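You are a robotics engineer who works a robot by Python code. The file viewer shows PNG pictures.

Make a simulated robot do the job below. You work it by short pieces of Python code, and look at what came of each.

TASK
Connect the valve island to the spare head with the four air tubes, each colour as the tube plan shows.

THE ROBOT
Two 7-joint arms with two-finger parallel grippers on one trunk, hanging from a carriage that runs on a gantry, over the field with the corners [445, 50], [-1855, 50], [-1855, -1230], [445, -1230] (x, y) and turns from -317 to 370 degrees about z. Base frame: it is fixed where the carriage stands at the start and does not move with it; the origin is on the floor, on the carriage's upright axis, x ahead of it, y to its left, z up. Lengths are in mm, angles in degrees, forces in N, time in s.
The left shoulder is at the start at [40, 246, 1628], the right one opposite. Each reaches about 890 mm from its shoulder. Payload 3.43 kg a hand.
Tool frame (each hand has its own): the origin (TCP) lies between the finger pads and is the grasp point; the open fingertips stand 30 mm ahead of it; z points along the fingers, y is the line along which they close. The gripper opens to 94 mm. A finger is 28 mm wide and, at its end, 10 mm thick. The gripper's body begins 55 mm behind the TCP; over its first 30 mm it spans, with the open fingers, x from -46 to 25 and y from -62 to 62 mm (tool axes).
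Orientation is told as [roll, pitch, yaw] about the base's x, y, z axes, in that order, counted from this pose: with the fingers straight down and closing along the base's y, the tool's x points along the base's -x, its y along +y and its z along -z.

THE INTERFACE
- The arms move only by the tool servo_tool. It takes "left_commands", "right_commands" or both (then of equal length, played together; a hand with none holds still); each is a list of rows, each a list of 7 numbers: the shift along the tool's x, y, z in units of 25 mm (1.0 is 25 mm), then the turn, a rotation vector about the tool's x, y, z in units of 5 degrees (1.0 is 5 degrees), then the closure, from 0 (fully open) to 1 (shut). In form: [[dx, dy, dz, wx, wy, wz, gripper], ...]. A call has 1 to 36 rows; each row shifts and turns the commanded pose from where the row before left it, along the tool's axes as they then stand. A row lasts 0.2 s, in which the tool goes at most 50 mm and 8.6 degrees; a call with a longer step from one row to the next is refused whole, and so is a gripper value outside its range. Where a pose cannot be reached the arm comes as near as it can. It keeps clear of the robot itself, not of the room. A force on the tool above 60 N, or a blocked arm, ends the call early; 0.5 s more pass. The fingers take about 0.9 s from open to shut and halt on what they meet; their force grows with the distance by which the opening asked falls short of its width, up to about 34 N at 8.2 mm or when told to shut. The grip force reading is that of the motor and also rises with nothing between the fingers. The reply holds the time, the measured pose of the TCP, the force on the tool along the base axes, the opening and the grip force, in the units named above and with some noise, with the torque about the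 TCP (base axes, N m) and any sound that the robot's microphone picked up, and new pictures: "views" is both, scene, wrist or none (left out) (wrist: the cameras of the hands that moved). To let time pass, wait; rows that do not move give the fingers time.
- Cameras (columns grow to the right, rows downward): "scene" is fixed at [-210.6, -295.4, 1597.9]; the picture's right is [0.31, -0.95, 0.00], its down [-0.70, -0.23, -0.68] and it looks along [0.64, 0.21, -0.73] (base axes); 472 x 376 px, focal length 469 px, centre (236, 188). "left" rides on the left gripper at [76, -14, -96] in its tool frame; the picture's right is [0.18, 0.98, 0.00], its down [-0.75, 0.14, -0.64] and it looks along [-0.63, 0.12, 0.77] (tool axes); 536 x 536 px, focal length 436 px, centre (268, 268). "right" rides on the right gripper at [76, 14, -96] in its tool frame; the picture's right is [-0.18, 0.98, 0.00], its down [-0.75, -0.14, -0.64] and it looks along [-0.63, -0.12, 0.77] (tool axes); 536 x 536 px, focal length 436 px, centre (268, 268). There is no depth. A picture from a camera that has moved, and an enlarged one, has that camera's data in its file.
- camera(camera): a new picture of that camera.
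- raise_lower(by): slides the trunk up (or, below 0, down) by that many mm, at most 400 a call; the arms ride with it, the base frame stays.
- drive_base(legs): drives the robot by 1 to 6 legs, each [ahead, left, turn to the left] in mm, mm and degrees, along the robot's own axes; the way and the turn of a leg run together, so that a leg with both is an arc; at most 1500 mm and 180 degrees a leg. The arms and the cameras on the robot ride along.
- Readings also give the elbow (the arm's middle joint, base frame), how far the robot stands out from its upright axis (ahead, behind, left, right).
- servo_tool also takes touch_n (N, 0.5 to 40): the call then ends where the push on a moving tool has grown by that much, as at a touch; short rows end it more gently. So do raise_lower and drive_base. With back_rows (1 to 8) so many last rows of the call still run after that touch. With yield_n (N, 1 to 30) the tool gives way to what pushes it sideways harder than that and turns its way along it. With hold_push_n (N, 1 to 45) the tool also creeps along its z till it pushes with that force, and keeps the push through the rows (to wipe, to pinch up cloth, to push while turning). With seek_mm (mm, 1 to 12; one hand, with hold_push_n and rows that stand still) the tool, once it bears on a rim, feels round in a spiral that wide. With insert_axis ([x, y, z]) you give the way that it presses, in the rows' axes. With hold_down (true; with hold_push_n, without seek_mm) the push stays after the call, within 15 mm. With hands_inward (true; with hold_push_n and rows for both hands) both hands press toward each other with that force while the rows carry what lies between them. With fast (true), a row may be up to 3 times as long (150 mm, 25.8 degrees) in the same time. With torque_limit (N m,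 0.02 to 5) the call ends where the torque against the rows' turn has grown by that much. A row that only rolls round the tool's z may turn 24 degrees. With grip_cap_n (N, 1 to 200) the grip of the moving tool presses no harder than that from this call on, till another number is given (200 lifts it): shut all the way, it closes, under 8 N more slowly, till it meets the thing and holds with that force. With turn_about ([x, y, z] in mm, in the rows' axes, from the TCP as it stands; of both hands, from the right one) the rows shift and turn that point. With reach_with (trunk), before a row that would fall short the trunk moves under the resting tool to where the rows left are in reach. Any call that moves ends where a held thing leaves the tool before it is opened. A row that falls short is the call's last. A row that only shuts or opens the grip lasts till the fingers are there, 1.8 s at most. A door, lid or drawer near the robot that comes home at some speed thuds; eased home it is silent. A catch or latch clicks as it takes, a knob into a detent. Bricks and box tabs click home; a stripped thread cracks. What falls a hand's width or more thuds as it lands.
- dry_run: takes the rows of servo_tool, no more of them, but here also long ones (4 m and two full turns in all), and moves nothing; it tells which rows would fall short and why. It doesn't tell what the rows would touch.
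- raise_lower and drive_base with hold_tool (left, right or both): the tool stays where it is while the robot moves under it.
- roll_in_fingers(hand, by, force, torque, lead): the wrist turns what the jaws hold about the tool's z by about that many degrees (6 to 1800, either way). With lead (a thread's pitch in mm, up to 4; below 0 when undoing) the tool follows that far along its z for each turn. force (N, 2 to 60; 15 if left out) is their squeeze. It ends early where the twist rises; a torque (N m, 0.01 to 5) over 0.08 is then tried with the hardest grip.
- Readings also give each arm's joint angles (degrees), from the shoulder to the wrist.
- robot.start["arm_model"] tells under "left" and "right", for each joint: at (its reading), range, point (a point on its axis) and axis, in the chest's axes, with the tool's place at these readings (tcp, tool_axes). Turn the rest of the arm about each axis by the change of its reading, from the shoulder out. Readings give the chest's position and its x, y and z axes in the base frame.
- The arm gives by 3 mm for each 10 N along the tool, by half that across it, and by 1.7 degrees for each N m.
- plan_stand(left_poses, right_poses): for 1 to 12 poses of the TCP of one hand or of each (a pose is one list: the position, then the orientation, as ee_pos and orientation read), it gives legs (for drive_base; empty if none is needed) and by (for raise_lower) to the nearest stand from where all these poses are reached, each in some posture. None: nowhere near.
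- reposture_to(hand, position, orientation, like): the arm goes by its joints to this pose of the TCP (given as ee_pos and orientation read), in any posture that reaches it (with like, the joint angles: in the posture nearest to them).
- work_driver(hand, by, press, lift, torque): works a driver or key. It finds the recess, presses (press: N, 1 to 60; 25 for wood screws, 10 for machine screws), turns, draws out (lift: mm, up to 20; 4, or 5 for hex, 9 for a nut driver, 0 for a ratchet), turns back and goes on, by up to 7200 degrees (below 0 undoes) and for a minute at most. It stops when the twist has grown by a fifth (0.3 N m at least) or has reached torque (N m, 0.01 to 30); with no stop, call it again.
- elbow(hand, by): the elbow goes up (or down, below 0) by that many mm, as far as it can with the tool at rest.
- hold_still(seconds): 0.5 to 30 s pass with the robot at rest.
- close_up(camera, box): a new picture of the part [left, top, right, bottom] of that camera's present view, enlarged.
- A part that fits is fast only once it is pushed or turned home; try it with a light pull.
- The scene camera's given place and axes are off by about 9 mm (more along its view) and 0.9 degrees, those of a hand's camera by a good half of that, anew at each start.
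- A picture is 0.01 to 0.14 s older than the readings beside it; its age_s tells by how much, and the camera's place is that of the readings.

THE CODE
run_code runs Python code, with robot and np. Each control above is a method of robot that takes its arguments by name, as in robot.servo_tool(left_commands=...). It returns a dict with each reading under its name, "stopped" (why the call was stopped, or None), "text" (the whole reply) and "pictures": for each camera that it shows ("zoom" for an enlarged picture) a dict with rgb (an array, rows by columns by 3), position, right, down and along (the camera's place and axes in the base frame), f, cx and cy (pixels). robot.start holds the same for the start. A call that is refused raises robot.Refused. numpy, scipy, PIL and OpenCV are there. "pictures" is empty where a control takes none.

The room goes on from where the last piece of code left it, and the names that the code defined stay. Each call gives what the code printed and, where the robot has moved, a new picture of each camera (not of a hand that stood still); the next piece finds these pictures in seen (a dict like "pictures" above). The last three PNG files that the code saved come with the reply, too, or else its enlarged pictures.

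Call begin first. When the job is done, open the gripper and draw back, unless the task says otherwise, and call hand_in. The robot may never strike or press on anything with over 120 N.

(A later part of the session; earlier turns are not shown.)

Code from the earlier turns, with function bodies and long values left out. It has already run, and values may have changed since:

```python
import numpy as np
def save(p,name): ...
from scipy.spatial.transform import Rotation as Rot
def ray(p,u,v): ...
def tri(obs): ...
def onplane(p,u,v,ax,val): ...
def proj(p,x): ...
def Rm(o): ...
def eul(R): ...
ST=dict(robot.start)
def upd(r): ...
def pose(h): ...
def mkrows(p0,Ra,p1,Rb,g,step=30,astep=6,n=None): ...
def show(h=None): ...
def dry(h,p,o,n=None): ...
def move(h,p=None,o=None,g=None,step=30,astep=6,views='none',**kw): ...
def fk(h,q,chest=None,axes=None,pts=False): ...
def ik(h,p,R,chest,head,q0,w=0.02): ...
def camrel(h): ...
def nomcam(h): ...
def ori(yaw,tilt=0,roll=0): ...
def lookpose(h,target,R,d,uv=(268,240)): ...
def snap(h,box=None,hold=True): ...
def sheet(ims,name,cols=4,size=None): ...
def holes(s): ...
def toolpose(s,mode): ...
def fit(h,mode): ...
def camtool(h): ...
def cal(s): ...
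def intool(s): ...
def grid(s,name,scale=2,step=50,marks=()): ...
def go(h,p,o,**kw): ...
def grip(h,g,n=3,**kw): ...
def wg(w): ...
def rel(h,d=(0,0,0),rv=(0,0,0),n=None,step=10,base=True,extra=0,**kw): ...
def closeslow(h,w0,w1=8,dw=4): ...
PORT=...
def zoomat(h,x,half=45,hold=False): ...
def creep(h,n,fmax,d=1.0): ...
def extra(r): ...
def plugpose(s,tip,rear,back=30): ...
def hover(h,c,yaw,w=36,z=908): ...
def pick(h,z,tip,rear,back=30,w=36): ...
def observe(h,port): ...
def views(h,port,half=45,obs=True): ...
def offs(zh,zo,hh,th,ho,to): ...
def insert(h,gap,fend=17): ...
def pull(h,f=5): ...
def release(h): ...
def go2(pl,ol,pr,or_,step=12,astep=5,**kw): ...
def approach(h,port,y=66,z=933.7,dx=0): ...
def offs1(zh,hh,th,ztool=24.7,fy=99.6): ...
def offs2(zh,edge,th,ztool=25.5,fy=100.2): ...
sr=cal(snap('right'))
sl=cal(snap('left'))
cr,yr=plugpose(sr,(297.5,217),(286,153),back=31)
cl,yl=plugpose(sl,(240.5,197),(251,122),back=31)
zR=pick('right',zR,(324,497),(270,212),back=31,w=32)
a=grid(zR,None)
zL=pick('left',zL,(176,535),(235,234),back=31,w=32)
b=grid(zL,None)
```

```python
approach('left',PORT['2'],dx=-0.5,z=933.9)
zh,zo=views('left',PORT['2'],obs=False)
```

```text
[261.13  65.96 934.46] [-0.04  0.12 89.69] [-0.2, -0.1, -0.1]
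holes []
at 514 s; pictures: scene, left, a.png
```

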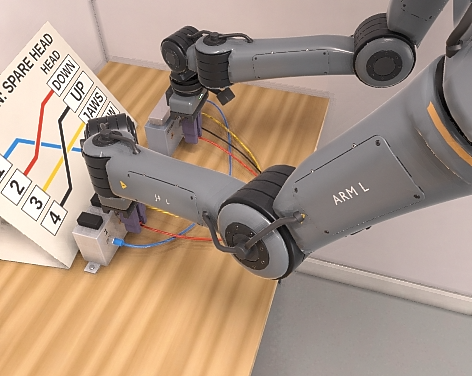

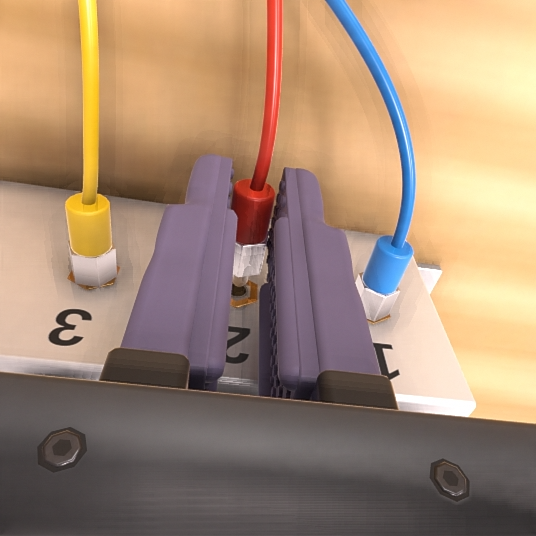

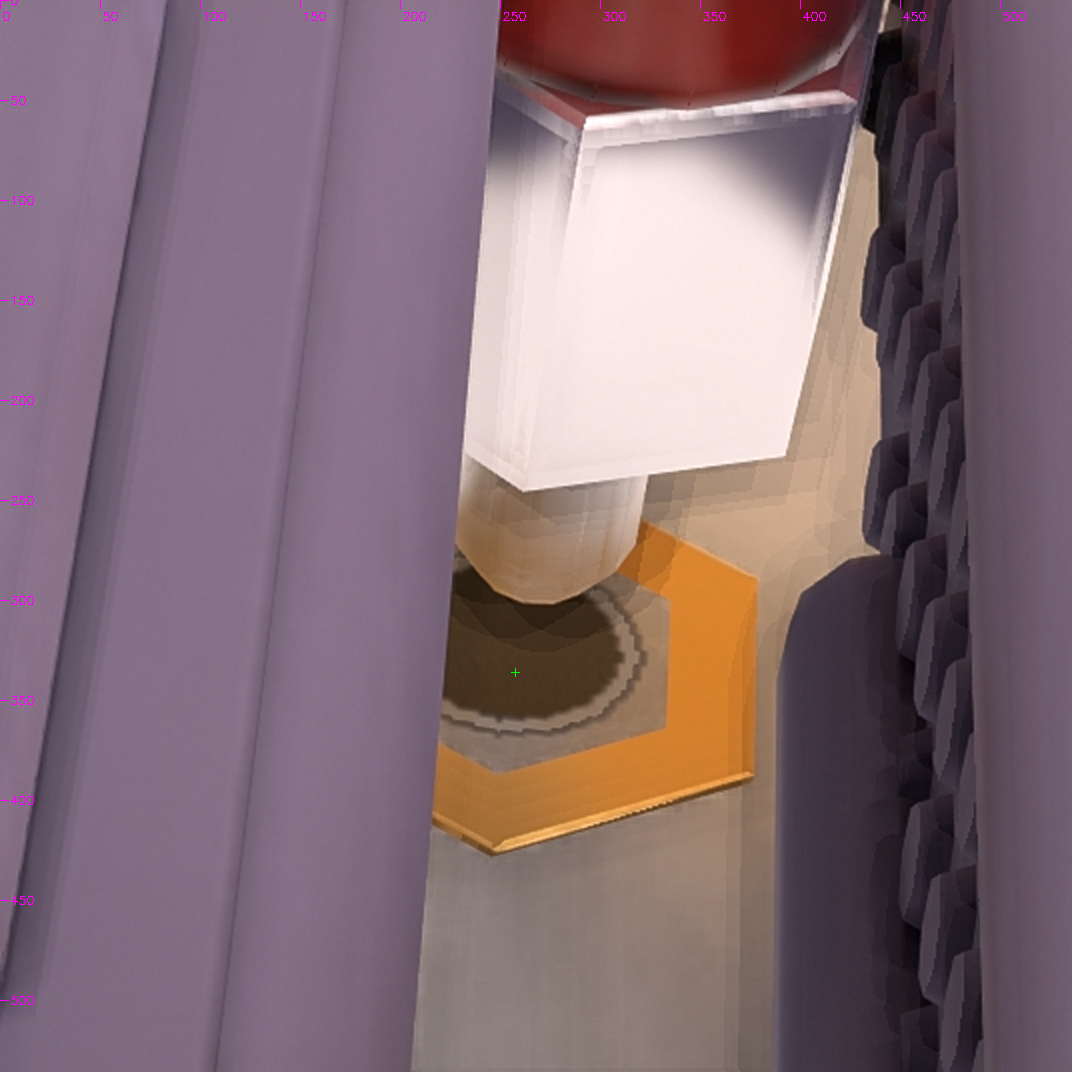

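```python
d=offs1(zh,(256,321),(273,287),ztool=25.4)
dz=np.clip((d[2]+(933.8-zh['tp'][2]))/2,-0.8,0.8);print(dz)
rel('left',[d[0],0,dz],extra=1)
ok=insert('left',d[1]+0.5)
if ok: print(pull('left'))
z=zoomat('left',[260.9,90,909],60);grid(z,'a.png')
```

```text
own: tiptool [-30.07   0.78  25.4 ] tip [260.53  95.98 908.99] port [261.11  99.6  908.16] port-tip [ 0.58  3.62 -0.84]
-0.7469402074245295
0 in 0.2 [260.2, 71.0, 933.6] [ 0.2 -0.6  0. ] []
1 in 2.0 [259.9, 72.8, 932.8] [-0.8 -2.4  0.5] []
2 in 3.0 [262.0, 73.8, 933.0] [-1.5 -3.4  1.5] []
3 in 2.2 [260.6, 73.0, 933.9] [-1.6 -3.4  2.1] []
4 in 2.3 [260.6, 73.1, 934.1] [-1.6 -5.4 -0.1] []
5 in 4.6 [260.1, 75.4, 933.7] [-0.9 -7.1  3.3] []
6 in 5.0 [260.1, 75.8, 933.8] [-0.4 -7.8  2.3] []
7 in 4.7 [260.3, 75.5, 932.9] [ 0.  -8.5  2.4] []
8 in 5.1 [260.3, 75.9, 933.0] [  0.7 -10.1   1. ] []
9 in 5.2 [260.3, 76.0, 933.0] [  0.2 -10.    1.6] []
10 in 8.7 [259.7, 79.5, 934.1] [-0.2 -8.4 -0.5] ['heard: snap']
11 in 10.0 [259.4, 80.8, 933.8] [-0.8 -8.6 -0.6] []
12 in 10.5 [259.4, 81.3, 933.8] [ -1.3 -11.6   2. ] []
13 in 9.9 [259.7, 80.7, 933.5] [  0.1 -13.1   3.8] []
14 in 10.0 [259.6, 80.8, 933.6] [  0.4 -14.1   1. ] []
15 in 10.1 [259.7, 80.9, 933.5] [ -0.9 -18.4   4.1] []
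pull [259.6, 80.6, 933.4] [1.2, -1.7, -6.5] []
pull [259.6, 80.5, 933.4] [1.3, -0.5, -6.9] []
pull [259.6, 80.4, 933.4] [0.3, 2.1, -5.4] []
pull [259.6, 80.3, 933.3] [1.6, 5.0, -3.5] []
pull [259.6, 80.3, 933.2] [-0.8, 4.8, -2.3] []
pull [259.6, 80.3, 933.3] [0.3, 9.2, -5.2] []
moved back 0.6000000000000085
True
at 536 s; pictures: scene, left, a.png
```

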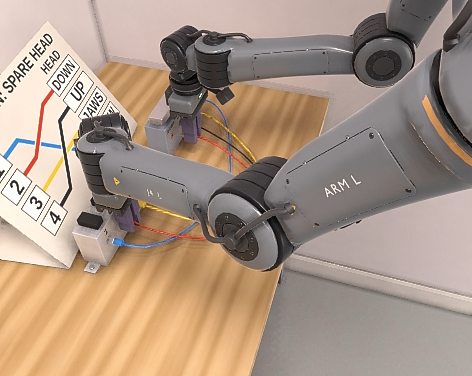

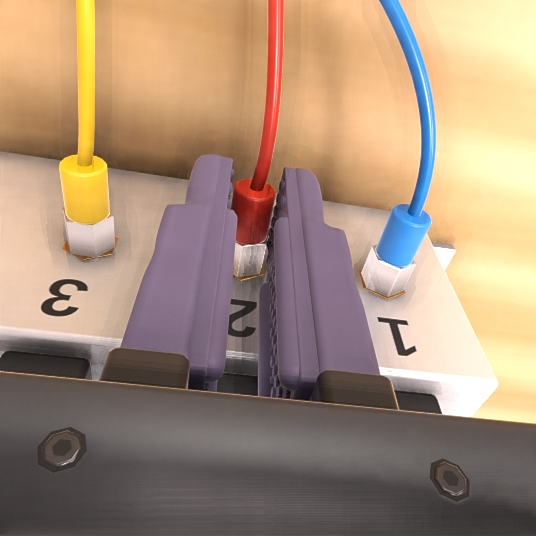

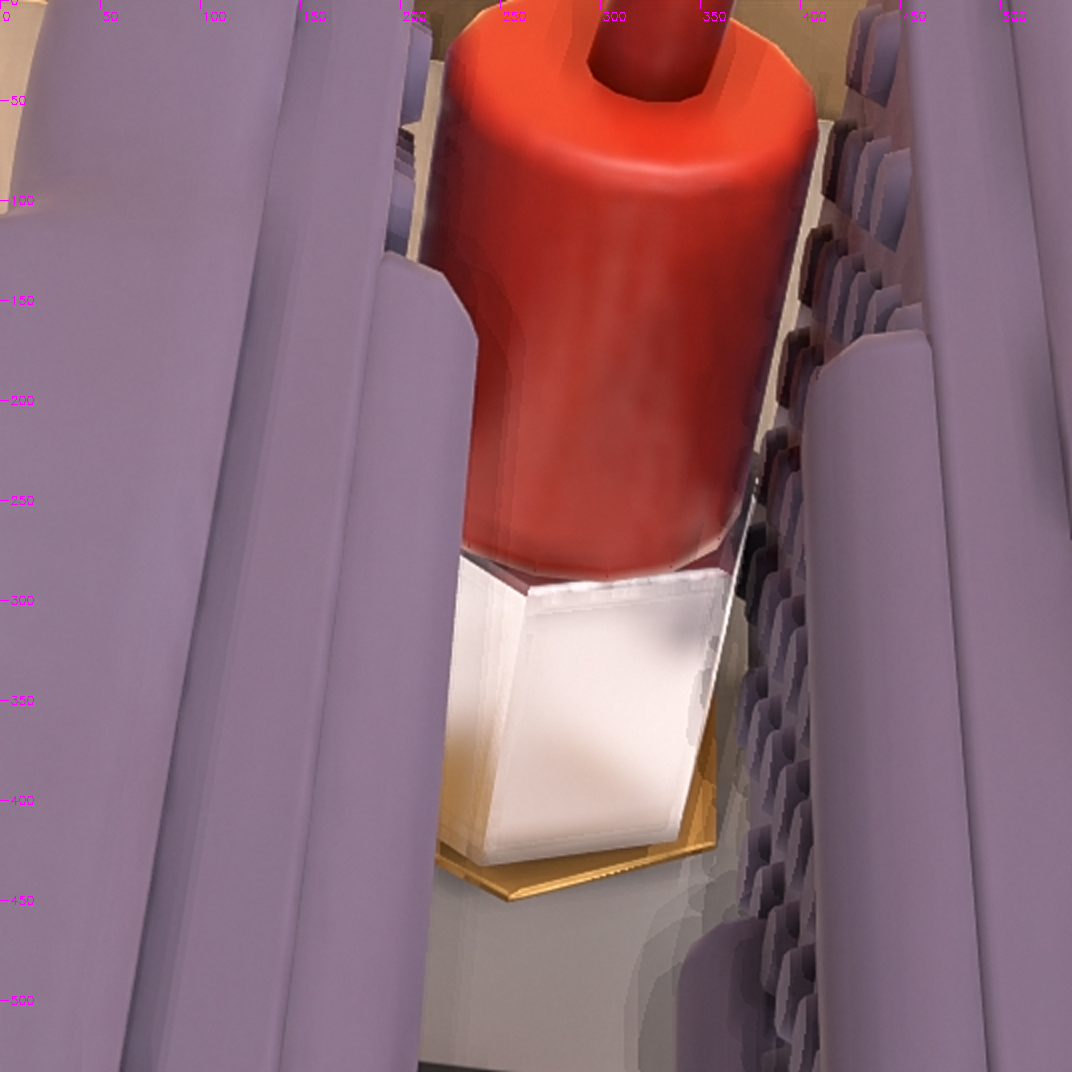

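```python
release('left')
approach('right',PORT['DOWN'],y=65,z=934.0,dx=0.2)
zh,zo=views('right',PORT['DOWN'],obs=False)
```

```text
F before opening [0.8, 1.0, 0.7]
28.8 [0.7, 0.1, -0.4]
[512.61  66.31 934.3 ] [ 0.07  0.31 90.02] [0.0, 0.7, -0.9]
holes []
at 549 s; pictures: scene, right, left, a.png
```

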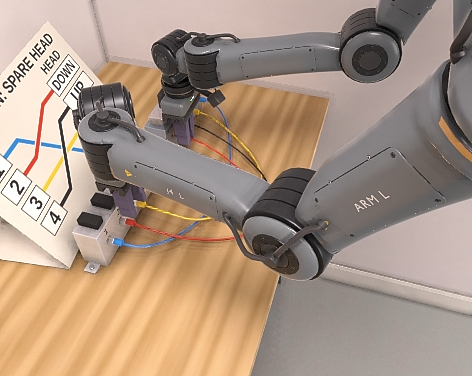

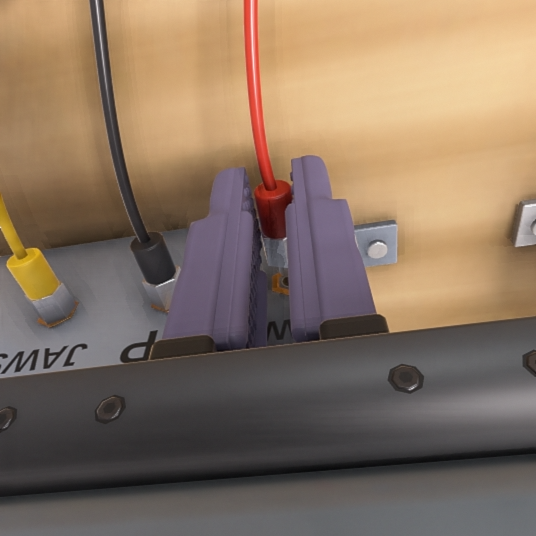

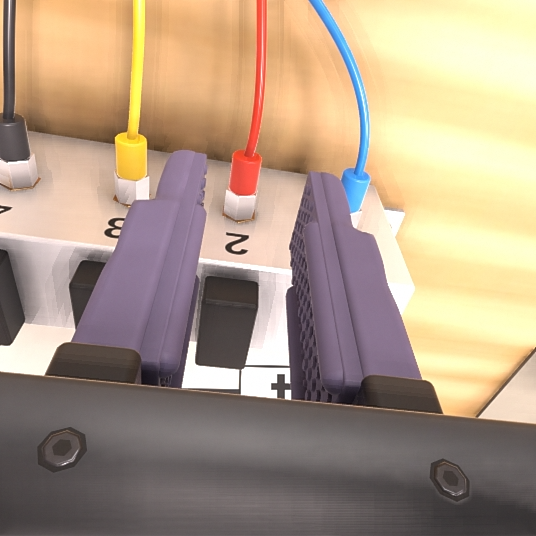

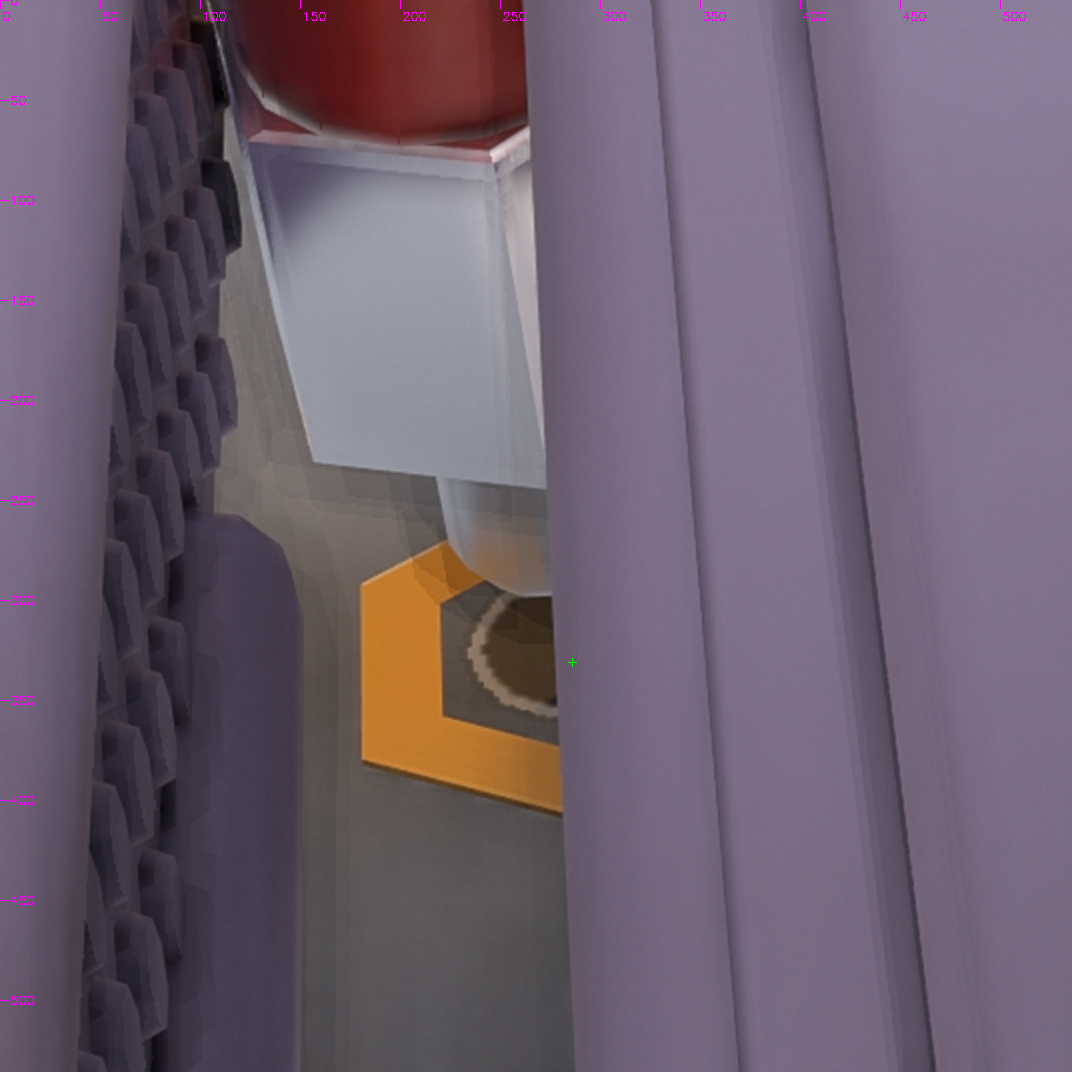

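```python
d=offs2(zh,(181,336),(266,283),ztool=25.5)
dz=np.clip((d[2]+(933.9-zh['tp'][2]))/2,-1,1);print(dz)
rel('right',[d[0],0,dz],extra=1)
ok=insert('right',d[1])
if ok: print(pull('right'))
z=zoomat('right',[512.5,90,909],60);grid(z,'a.png')
```

```text
own: tiptool [-30.15  -0.59  25.5 ] tip [513.16  96.32 908.64] port [512.33 100.2  908.1 ] port-tip [-0.83  3.88 -0.54]
-0.4689579131993469
0 in 1.1 [511.6, 71.0, 933.1] [ 0.6  0.  -0.3] []
1 in 0.6 [511.5, 70.5, 933.3] [-1.1 -1.6  0.3] []
2 in 2.1 [512.6, 72.0, 933.5] [ 1.1 -3.5  0.4] []
3 in 2.7 [511.9, 72.6, 932.2] [ 1.3 -3.   1.8] []
4 in 3.2 [512.0, 73.1, 932.2] [ 0.1 -4.4  2. ] []
5 in 4.1 [512.2, 74.0, 933.0] [ 0.2 -6.3  2.9] []
6 in 4.9 [511.6, 74.8, 932.0] [ 0.  -6.7  1.5] []
7 in 5.0 [511.6, 74.9, 932.0] [ 1.3 -8.2  1.5] []
8 in 5.4 [511.6, 75.3, 932.1] [ 0.  -8.9  0.3] []
9 in 5.9 [512.8, 75.8, 933.4] [ 0.1 -9.5  0.6] []
10 in 6.7 [512.3, 76.6, 933.4] [  0.2 -12.5   1.5] []
11 in 8.5 [513.0, 78.4, 934.2] [-0.6 -8.4 -0.4] ['heard: snap']
12 in 9.0 [513.0, 78.9, 934.3] [ -0.4 -11.1   0.9] []
13 in 9.0 [513.0, 78.9, 934.3] [ -0.2 -11.7   2.1] []
14 in 11.0 [513.3, 80.9, 934.4] [ -0.3 -16.1   4.3] []
15 in 11.1 [513.3, 81.0, 934.5] [  0.7 -16.5   2.2] []
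16 in 11.2 [513.3, 81.1, 934.5] [  1.8 -18.4   3.6] []
pull [513.2, 80.7, 934.3] [1.7, -3.6, -2.3] []
pull [513.3, 80.6, 934.3] [0.9, -0.6, -6.0] []
pull [513.3, 80.5, 934.3] [1.8, 1.4, -4.0] []
pull [513.3, 80.4, 934.2] [-0.7, 3.8, -3.9] []
pull [512.3, 79.9, 932.7] [-0.5, 5.6, -5.3] []
moved back 1.1999999999999886
True
at 572 s; pictures: scene, right, a.png
```

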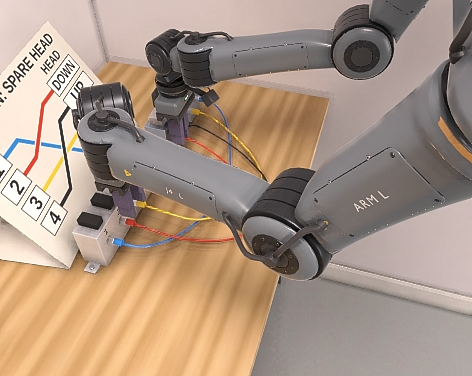

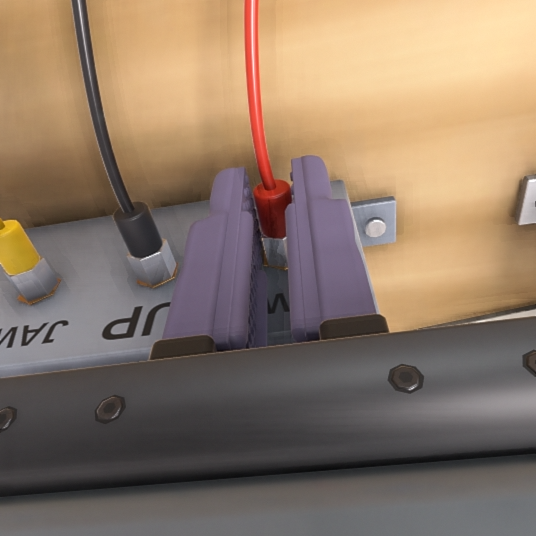

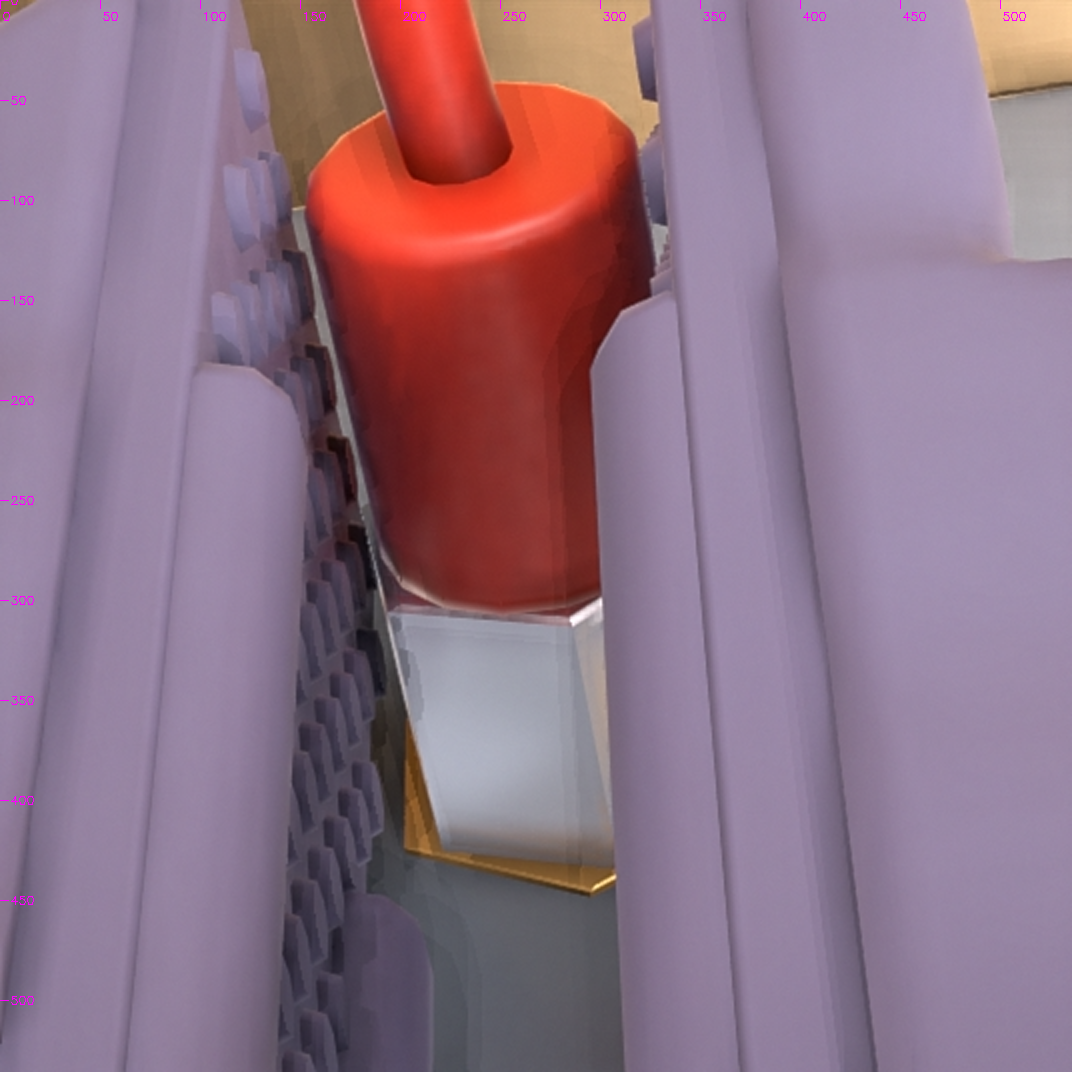

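```python
release('right')
go('right',[572,60,1045],[0,0,90],g=0);go('left',[298,50,1030],[0,0,90],g=0)
grip('right',0);grip('left',0)
ims=[]
for h,names in(('left',['1','2','3','4']),('right',['DOWN','UP','JAWS','BLOW'])):
    for n in names:
        z=zoomat(h,np.array(PORT[n])+[0,-8,0],42,hold=(n in('1','DOWN')));ims.append(z['rgb'][::-1,::-1])
sheet(ims,'a.png',cols=4,size=400);show()
```

```text
F before opening [-0.9, 0.9, 1.8]
27.8 [0.7, 0.2, -1.0]
left [300.0, 50.3, 1029.9] [0.5, -0.2, 89.8] F [-0.3, 0.2, -0.2] w 93.6 0.1 J [20.1, -10.7, -21.9, 74.5, -18.8, -97.5, 42.3] el [134.3, -270.4, 1202.8]
right [569.4, 60.6, 1046.7] [0.1, 0.1, 90.1] F [-0.7, -0.1, 0.2] w 93.3 0.1 J [14.2, -2.3, 9.2, 89.3, -18.9, -103.8, 10.4] el [543.0, -294.6, 1185.0]
at 584 s; pictures: scene, right, left, a.png
```

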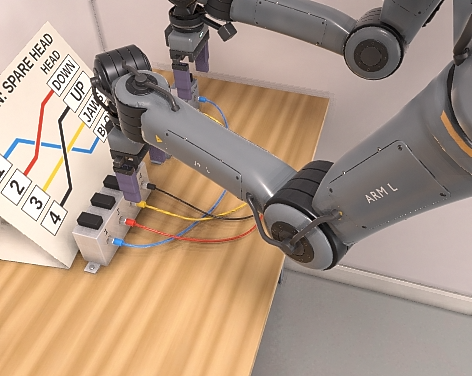

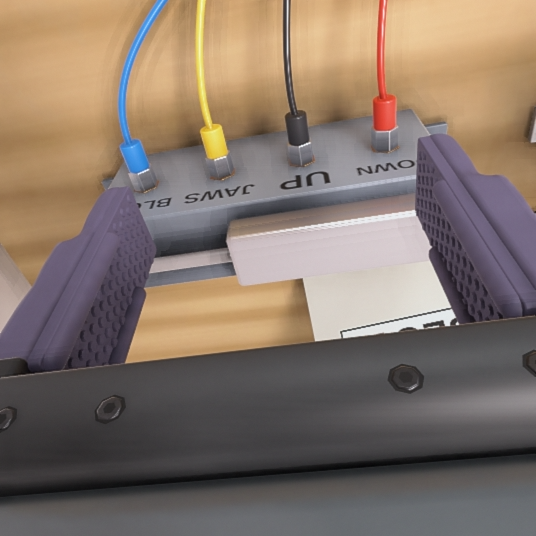

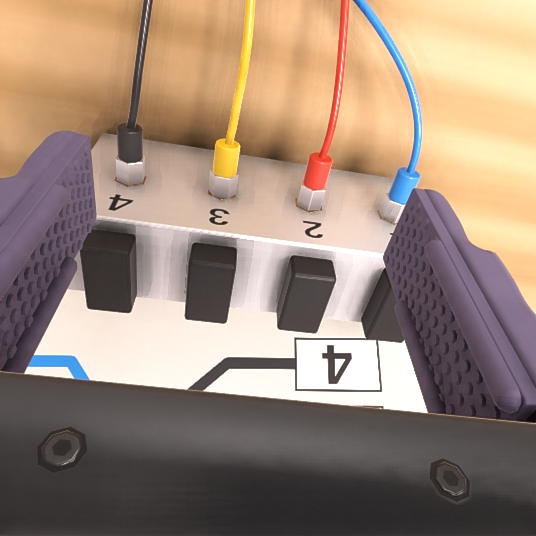

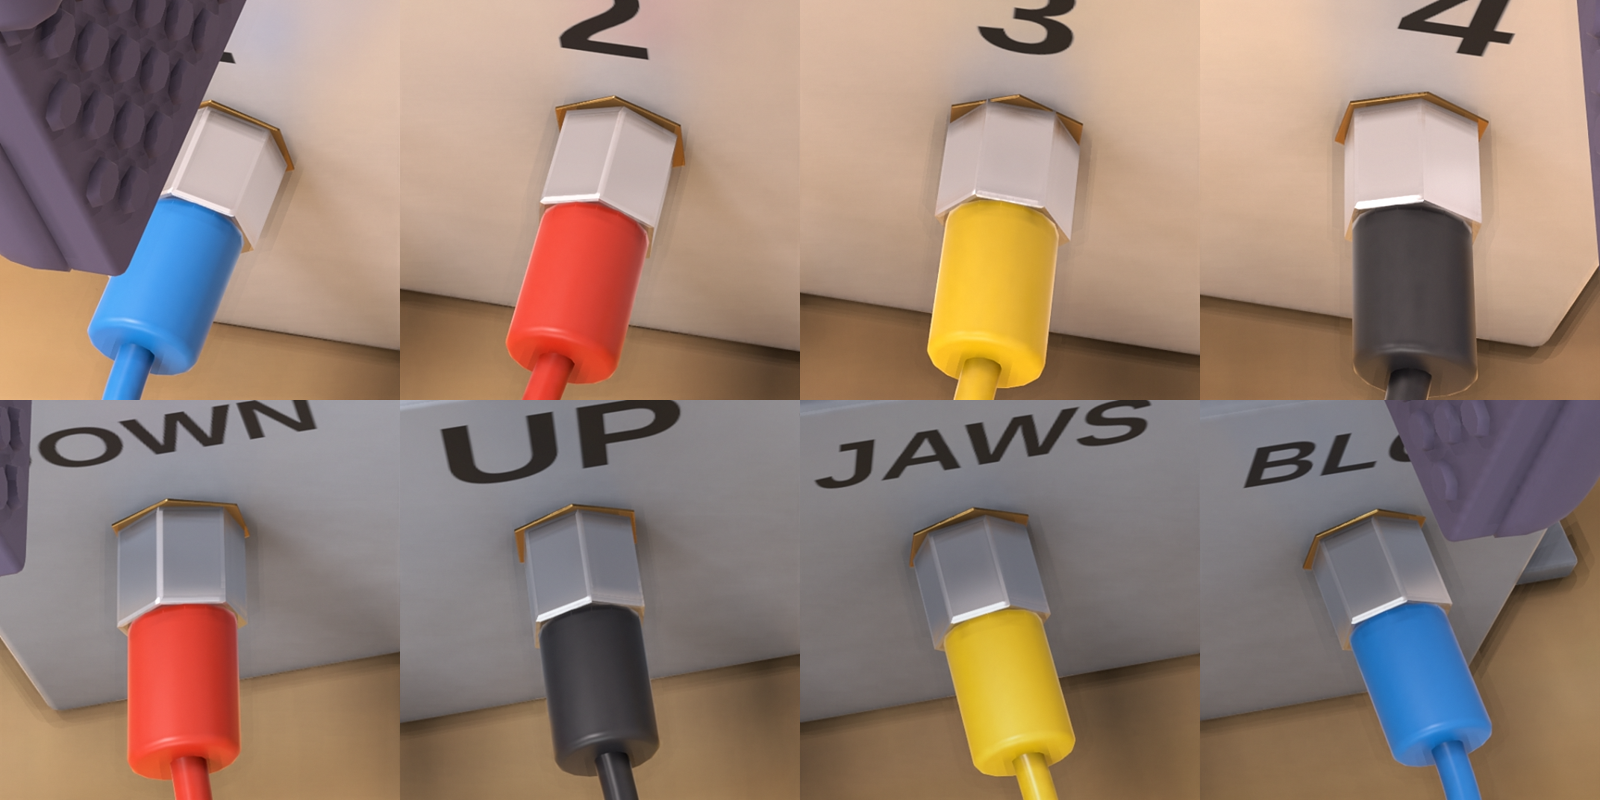

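```python
upd(robot.raise_lower(by=40))
r=upd(robot.drive_base(legs=[[-380,0,0]]));print(r['stopped'])
r=upd(robot.raise_lower(by=75));r=upd(robot.hold_still(seconds=3));print(extra(r));show()
z=robot.close_up(camera='scene',box=[50,60,320,280])['pictures']['zoom'];grid(z,'a.png')
```

```text
None
['stops so far: 1']
left [301.1, -329.4, 1076.6] [0.5, -0.2, 89.9] F [0.1, 0.2, 0.0] w 93.6 0.2 J [20.1, -10.9, -21.7, 74.8, -19.1, -98.0, 42.5] el [132.2, -647.2, 1251.0]
right [571.5, -318.6, 1092.9] [0.1, 0.1, 90.1] F [-0.1, -0.7, -0.1] w 93.3 0.0 J [14.2, -2.2, 8.8, 89.7, -17.8, -104.2, 9.6] el [542.5, -673.1, 1227.1]
at 592 s; pictures: scene, right, left, a.png
```

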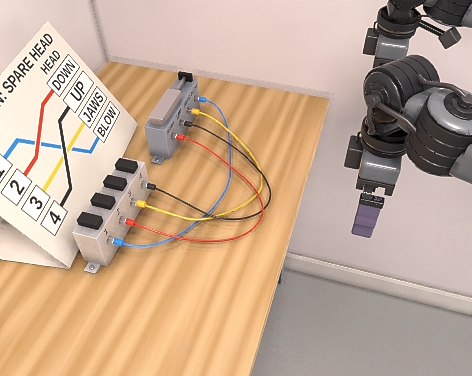

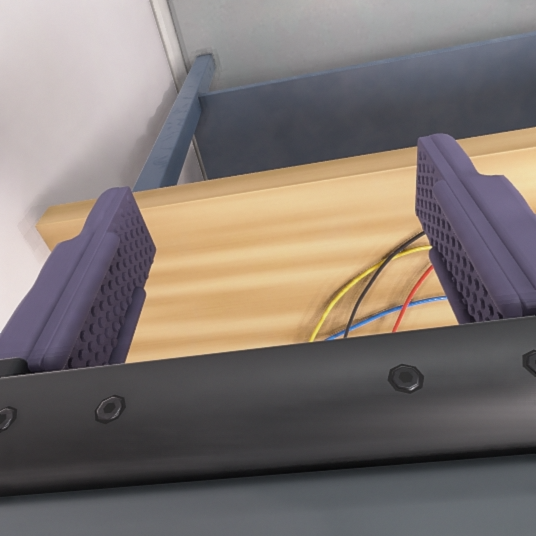

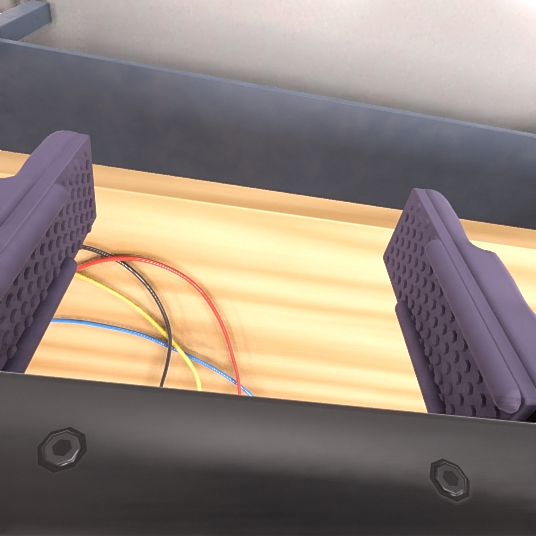

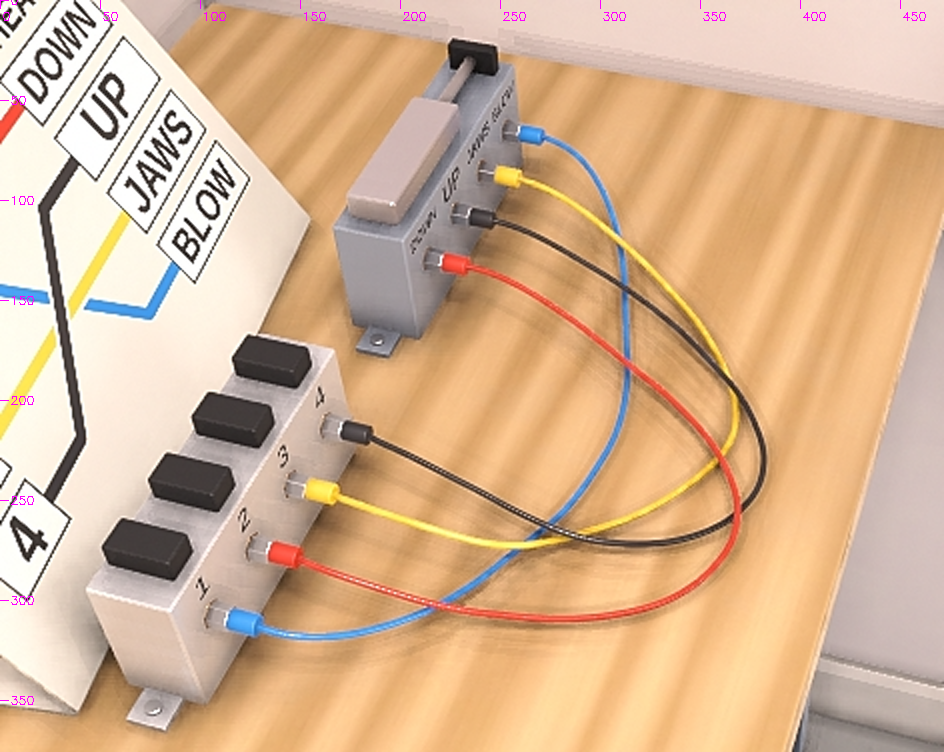

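```python
r=upd(robot.hold_still(seconds=1));print(r['text'])
for h in('left','right'):
    p,R,P=fk(h,ST[h+'_joint angles'],pts=True);print(h,np.array(P))
```

```text
time_s: 593.0
left_ee_pos: [301.1, -329.4, 1076.6]
left_orientation: [0.5, -0.2, 89.9]
left_wrist_force: [0.3, -0.2, 0.7]
left_mean force: [0.23, -0.05, -0.1]
left_wrist_torque: [0.0, 0.03, -0.03]
left_gripper_width: 93.6
left_finger_force: 0.1
left_joint angles: [20.1, -10.9, -21.7, 74.8, -19.1, -98.0, 42.5]
left_elbow: [132.2, -647.2, 1251.0]
right_ee_pos: [571.5, -318.6, 1092.9]
right_orientation: [0.1, 0.1, 90.1]
right_wrist_force: [-0.5, -0.3, 0.0]
right_mean force: [0.08, 0.07, -0.15]
right_wrist_torque: [0.04, 0.02, -0.05]
right_gripper_width: 93.3
right_finger_force: 0.1
right_joint angles: [14.2, -2.2, 8.8, 89.7, -17.8, -104.2, 9.6]
right_elbow: [542.5, -673.1, 1227.1]
trunk travel left (down, up): [-703.0, 78.0]
robot x, y, heading: [310.7, -829.4, 90.3]
stands out: [553.0, 94.0, 313.0, 330.0]
chest position: [308.1, -827.6, 1548.9]
chest axes: [[-0.0077, 1.0, 0.0], [-1.0, -0.0077, 0.0], [0.0, 0.0, 1.0]]
stops so far: 1
left [[ 134.59 -788.93 1548.9 ]
 [  61.59 -789.5  1548.9 ]
 [  80.54 -755.02 1455.19]
 [ 135.95 -648.06 1248.49]
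 [ 249.77 -387.12 1254.25]
 [ 302.27 -330.15 1264.85]
 [ 301.85 -330.07 1209.85]]
right [[ 480.99 -786.27 1548.9 ]
 [ 553.99 -785.7  1548.9 ]
 [ 549.84 -760.82 1450.48]
 [ 544.85 -672.67 1228.11]
 [ 584.68 -392.95 1263.27]
 [ 571.86 -318.24 1282.29]
 [ 571.89 -318.36 1227.29]]
at 593 s; pictures: scene
```

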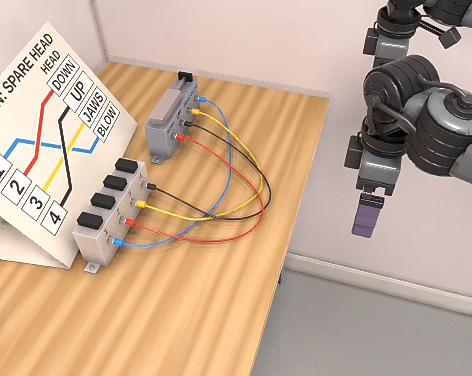

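```python
for p,o in (([200,-300,1150],ori(30,45)),([260,-330,1250],ori(0,70)),([260,-380,1250],ori(-30,70)),([200,-380,1150],ori(-45,50)),([200,-380,1150],ori(-60,45))):
    print(p,eul(o),dry('left',p,o), ik('left',np.array(p),o,ST['chest position'],90.4,np.array(ST['left_joint angles'])))
```

```text
[200, -300, 1150] [  0. -45.  30.] left hand would fall short: row 4 (row 4: the arm would meet the robot's body; short by 4.0 mm and 2.0 degrees; another posture of the arm reaches the last pose; with reach_with the robot looks for a place from which the rows are in reach) (array([ 16.97,  10.62,  -3.03,  90.92, -78.06, -40.86,  27.87]), np.float64(0.009996575709039878), array([  -0.02, -662.57, 1239.2 ]))
[260, -330, 1250] [  0. -70.   0.] left hand would fall short: row 2, 3, 4, 5, 6, 7, 8, 9, 10, 11 (row 2: the arm would meet the robot's body; short by 12.0 mm and 8.0 degrees; another posture of the arm reaches the last pose; with reach_with the robot looks for a place from which the rows are in reach) (array([ 29.65,  19.26, -16.29,  84.3 , -84.  ,   2.47,  22.04]), np.float64(0.015189632282344556), array([ -43.12, -604.3 , 1283.25]))
[260, -380, 1250] [ -0. -70. -30.] left hand would fall short: row 2, 3, 4, 5, 6, 7, 8, 9, 10, 11, 12, 13, 14 (row 2: the arm would meet the robot's body; short by 13.0 mm and 10.0 degrees; another posture of the arm reaches the last pose; with reach_with the robot looks for a place from which the rows are in reach) (array([ 56.66,  28.11, -60.69,  72.04, -84.  ,  38.46,   6.97]), np.float64(0.04043772827436341), array([ -75.86, -521.49, 1390.35]))
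[200, -380, 1150] [  0. -50. -45.] left hand would fall short: row 2, 3, 4, 5, 6, 7, 8, 9, 10, 11, 12, 13, 14 (row 2: the arm would meet the robot's body; short by 7.0 mm and 7.0 degrees; another posture of the arm reaches the last pose; with reach_with the robot looks for a place from which the rows are in reach) (array([  53.87,   -1.86,   57.23,    2.  ,  -79.17, -115.  ,  -64.47]), np.float64(60.841845642049705), array([  44.43, -505.19, 1362.48]))
[200, -380, 1150] [  0. -45. -60.] left hand would fall short: row 2, 3, 4, 5, 6, 7, 8, 9, 10, 11, 12, 13, 14, 15, 16 (row 2: the arm would meet the robot's body; short by 6.0 mm and 7.0 degrees; another posture of the arm reaches the last pose; with reach_with the robot looks for a place from which the rows are in reach) (array([  56.37,   -3.93,   44.79,    2.  ,  -71.88, -115.  ,  -79.16]), np.float64(60.59168093094609), array([  60.88, -494.29, 1379.39]))
at 593 s; pictures: scene
```

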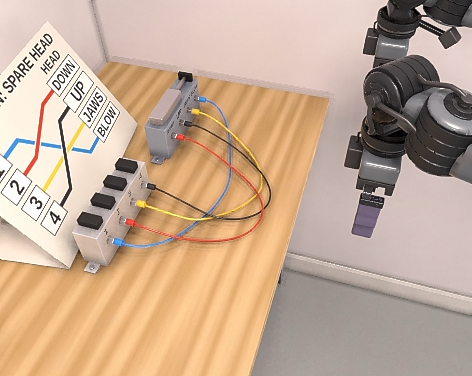

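```python
print(dry('left',[200,-260,1150],ori(90,50)))
print(dry('left',[250,-300,1080],ori(90,30)))
print(dry('right',[540,-250,1150],ori(90,50)))
```

```text
every row is in reach
every row is in reach
every row is in reach
at 593 s; pictures: scene
```

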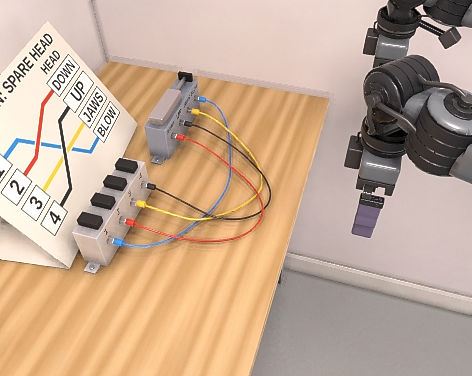

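```python
go('left',[200,-300,1150],ori(90,50));show('left')
t,C=nomcam('left');v=np.array([0,(200-268)/436.2,1]);v/=np.linalg.norm(v);vt=C@v
cands=[]
for p in ([150,-380,1200],[200,-420,1250],[250,-380,1300],[150,-330,1300],[250,-450,1200]):
    p=np.array(p,float);w=np.array([520,-820,1600])-p;w/=np.linalg.norm(w)
    Rb=Rot.align_vectors([w],[vt])[0].as_matrix()
    for a in range(0,360,30):
        R=Rot.from_rotvec(w*np.radians(a)).as_matrix()@Rb
        q,e,el=ik('left',p,R,ST['chest position'],90.4,np.array(ST['left_joint angles']))
        if e<1: cands.append((np.abs(q-np.array(ST['left_joint angles'])).sum(),p,R,q,el))
cands.sort(key=lambda c:c[0])
for c in cands[:8]: print(round(c[0]),c[1],c[2][:,2],c[3].round(),c[4].round(),dry('left',c[1],c[2])[:130])
```

```text
STOPPED stopped in row 1 (right hand): the arm was blocked (arm near the robot's body); the commanded pose is now the measured one
left [301.1, -329.4, 1076.6] [0.5, -0.2, 89.9] F [-0.3, 0.0, -0.4] w 93.6 0.0 J [20.1, -10.9, -21.7, 74.8, -19.1, -98.0, 42.5] el [132.2, -647.2, 1251.0]
STOPPED stopped in row 1 (right hand): the arm was blocked (arm near the robot's body); the commanded pose is now the measured one
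389 [ 250. -450. 1200.] [ 0.81 -0.25  0.52] [ 33.  34. -81.  75.  13.  84. -14.] [-106. -623. 1304.] every row is in reach
394 [ 250. -450. 1200.] [ 0.84 -0.43  0.34] [ 49.  36. -95.  76.  -3.  84.  -4.] [-113. -571. 1355.] every row is in reach
404 [ 250. -450. 1200.] [ 0.73 -0.65  0.21] [  63.   30. -111.   71.   -5.   90.   16.] [ -83. -521. 1398.] left hand would fall short: row 2, 3, 4, 5, 6, 7, 8, 9, 10, 11, 12, 13, 14, 15, 16, 17 (row 2: the arm would meet the robot's body
408 [ 200. -420. 1250.] [ 0.87 -0.43  0.23] [ 57.  45. -93.  82. -14.  82.  -9.] [-157. -572. 1404.] every row is in reach
411 [ 150. -380. 1200.] [ 0.87 -0.24  0.43] [ 38.  37. -77.  61.  19.  95.  -3.] [-120. -609. 1325.] every row is in reach
412 [ 250. -380. 1300.] [ 0.74 -0.67  0.06] [  77.   31. -109.   73.   -8.   89.   15.] [ -90. -496. 1469.] left hand would fall short: row 2, 3, 4, 5, 6, 7, 8, 9, 10, 11, 12, 13, 14, 15, 16, 17, 18 (row 2: the arm would meet the robot's 
413 [ 250. -450. 1200.] [ 0.54 -0.82  0.18] [  68.   20. -121.   62.    1.  103.   43.] [ -30. -491. 1413.] left hand would fall short: row 1, 2, 3, 4, 5, 6, 7, 8, 9, 10, 11, 12, 13, 14, 15, 16, 17 (row 1: the arm would meet the robot's b
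420 [ 200. -420. 1250.] [ 0.77 -0.64  0.09] [  73.   38. -113.   78.  -12.   89.   14.] [-125. -521. 1455.] left hand would fall short: row 2, 3, 4, 5, 6, 7, 8, 9, 10, 11, 12, 13, 14, 15, 16, 17 (row 2: the arm would meet the robot's body
at 594 s; pictures: scene
```

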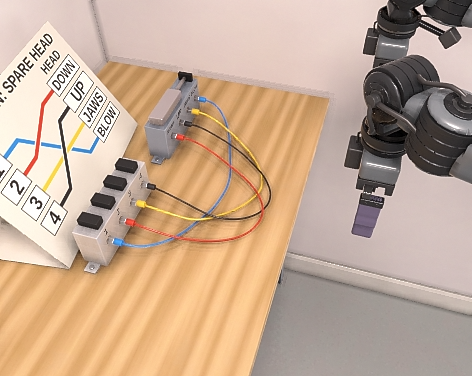

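```python
r=go('right',[571,-290,1080],ori(90,20));show('right');print(extra(r))
if not r['stopped']:
    r=go('left',[280,-300,1075],ori(90,20));print(extra(r))
    r=upd(robot.raise_lower(by=50));print(r['text'])
```

```text
right [572.2, -289.7, 1080.7] [-0.2, -20.1, 90.2] F [0.5, 0.0, -0.5] w 93.3 0.0 J [7.1, 1.8, 4.7, 94.5, -16.8, -81.2, 12.7] el [567.3, -710.8, 1219.9]
['stops so far: 2']
['stops so far: 2']
time_s: 597.2
left_ee_pos: [280.1, -300.7, 1126.1]
left_orientation: [-0.2, -19.7, 90.2]
left_wrist_force: [0.2, 0.1, 0.7]
left_wrist_torque: [-0.04, 0.02, -0.02]
left_gripper_width: 93.6
left_finger_force: 0.0
left_joint angles: [19.5, 2.6, -35.4, 83.7, -15.8, -81.6, 50.8]
left_elbow: [66.3, -652.2, 1289.5]
right_ee_pos: [572.0, -290.5, 1129.9]
right_orientation: [-0.2, -20.1, 90.2]
right_wrist_force: [-0.2, 0.1, 0.1]
right_wrist_torque: [0.02, 0.01, 0.01]
right_gripper_width: 93.3
right_finger_force: 0.0
right_joint angles: [7.2, 1.6, 5.0, 94.6, -16.6, -81.4, 12.2]
right_elbow: [566.4, -713.3, 1267.3]
trunk travel left (down, up): [-753.0, 28.0]
robot x, y, heading: [310.7, -829.4, 90.3]
stands out: [559.0, 94.0, 318.0, 330.0]
chest position: [308.6, -828.2, 1597.5]
chest axes: [[-0.0077, 1.0, 0.0], [-1.0, -0.0077, 0.0], [0.0, 0.0, 1.0]]
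stops so far: 2
at 597 s; pictures: scene, right, left
```

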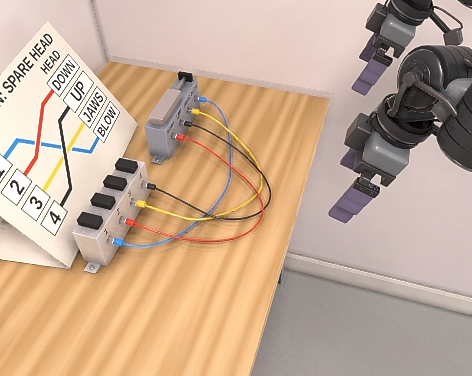

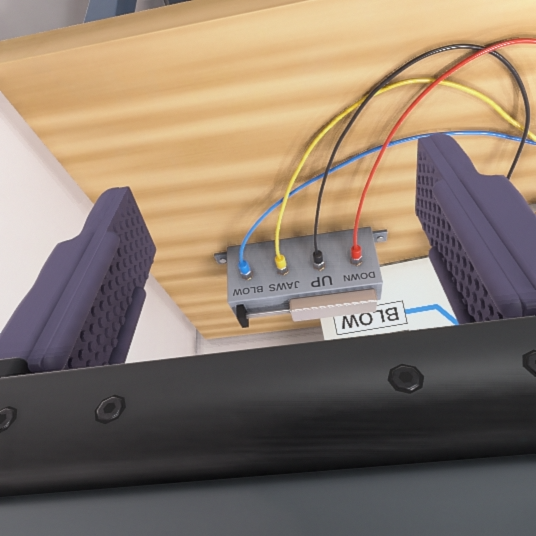

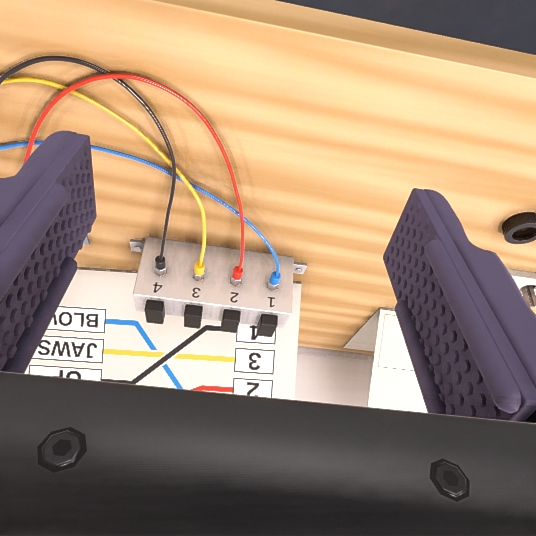

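Request:
hand_in()

```text
Handed in.
```

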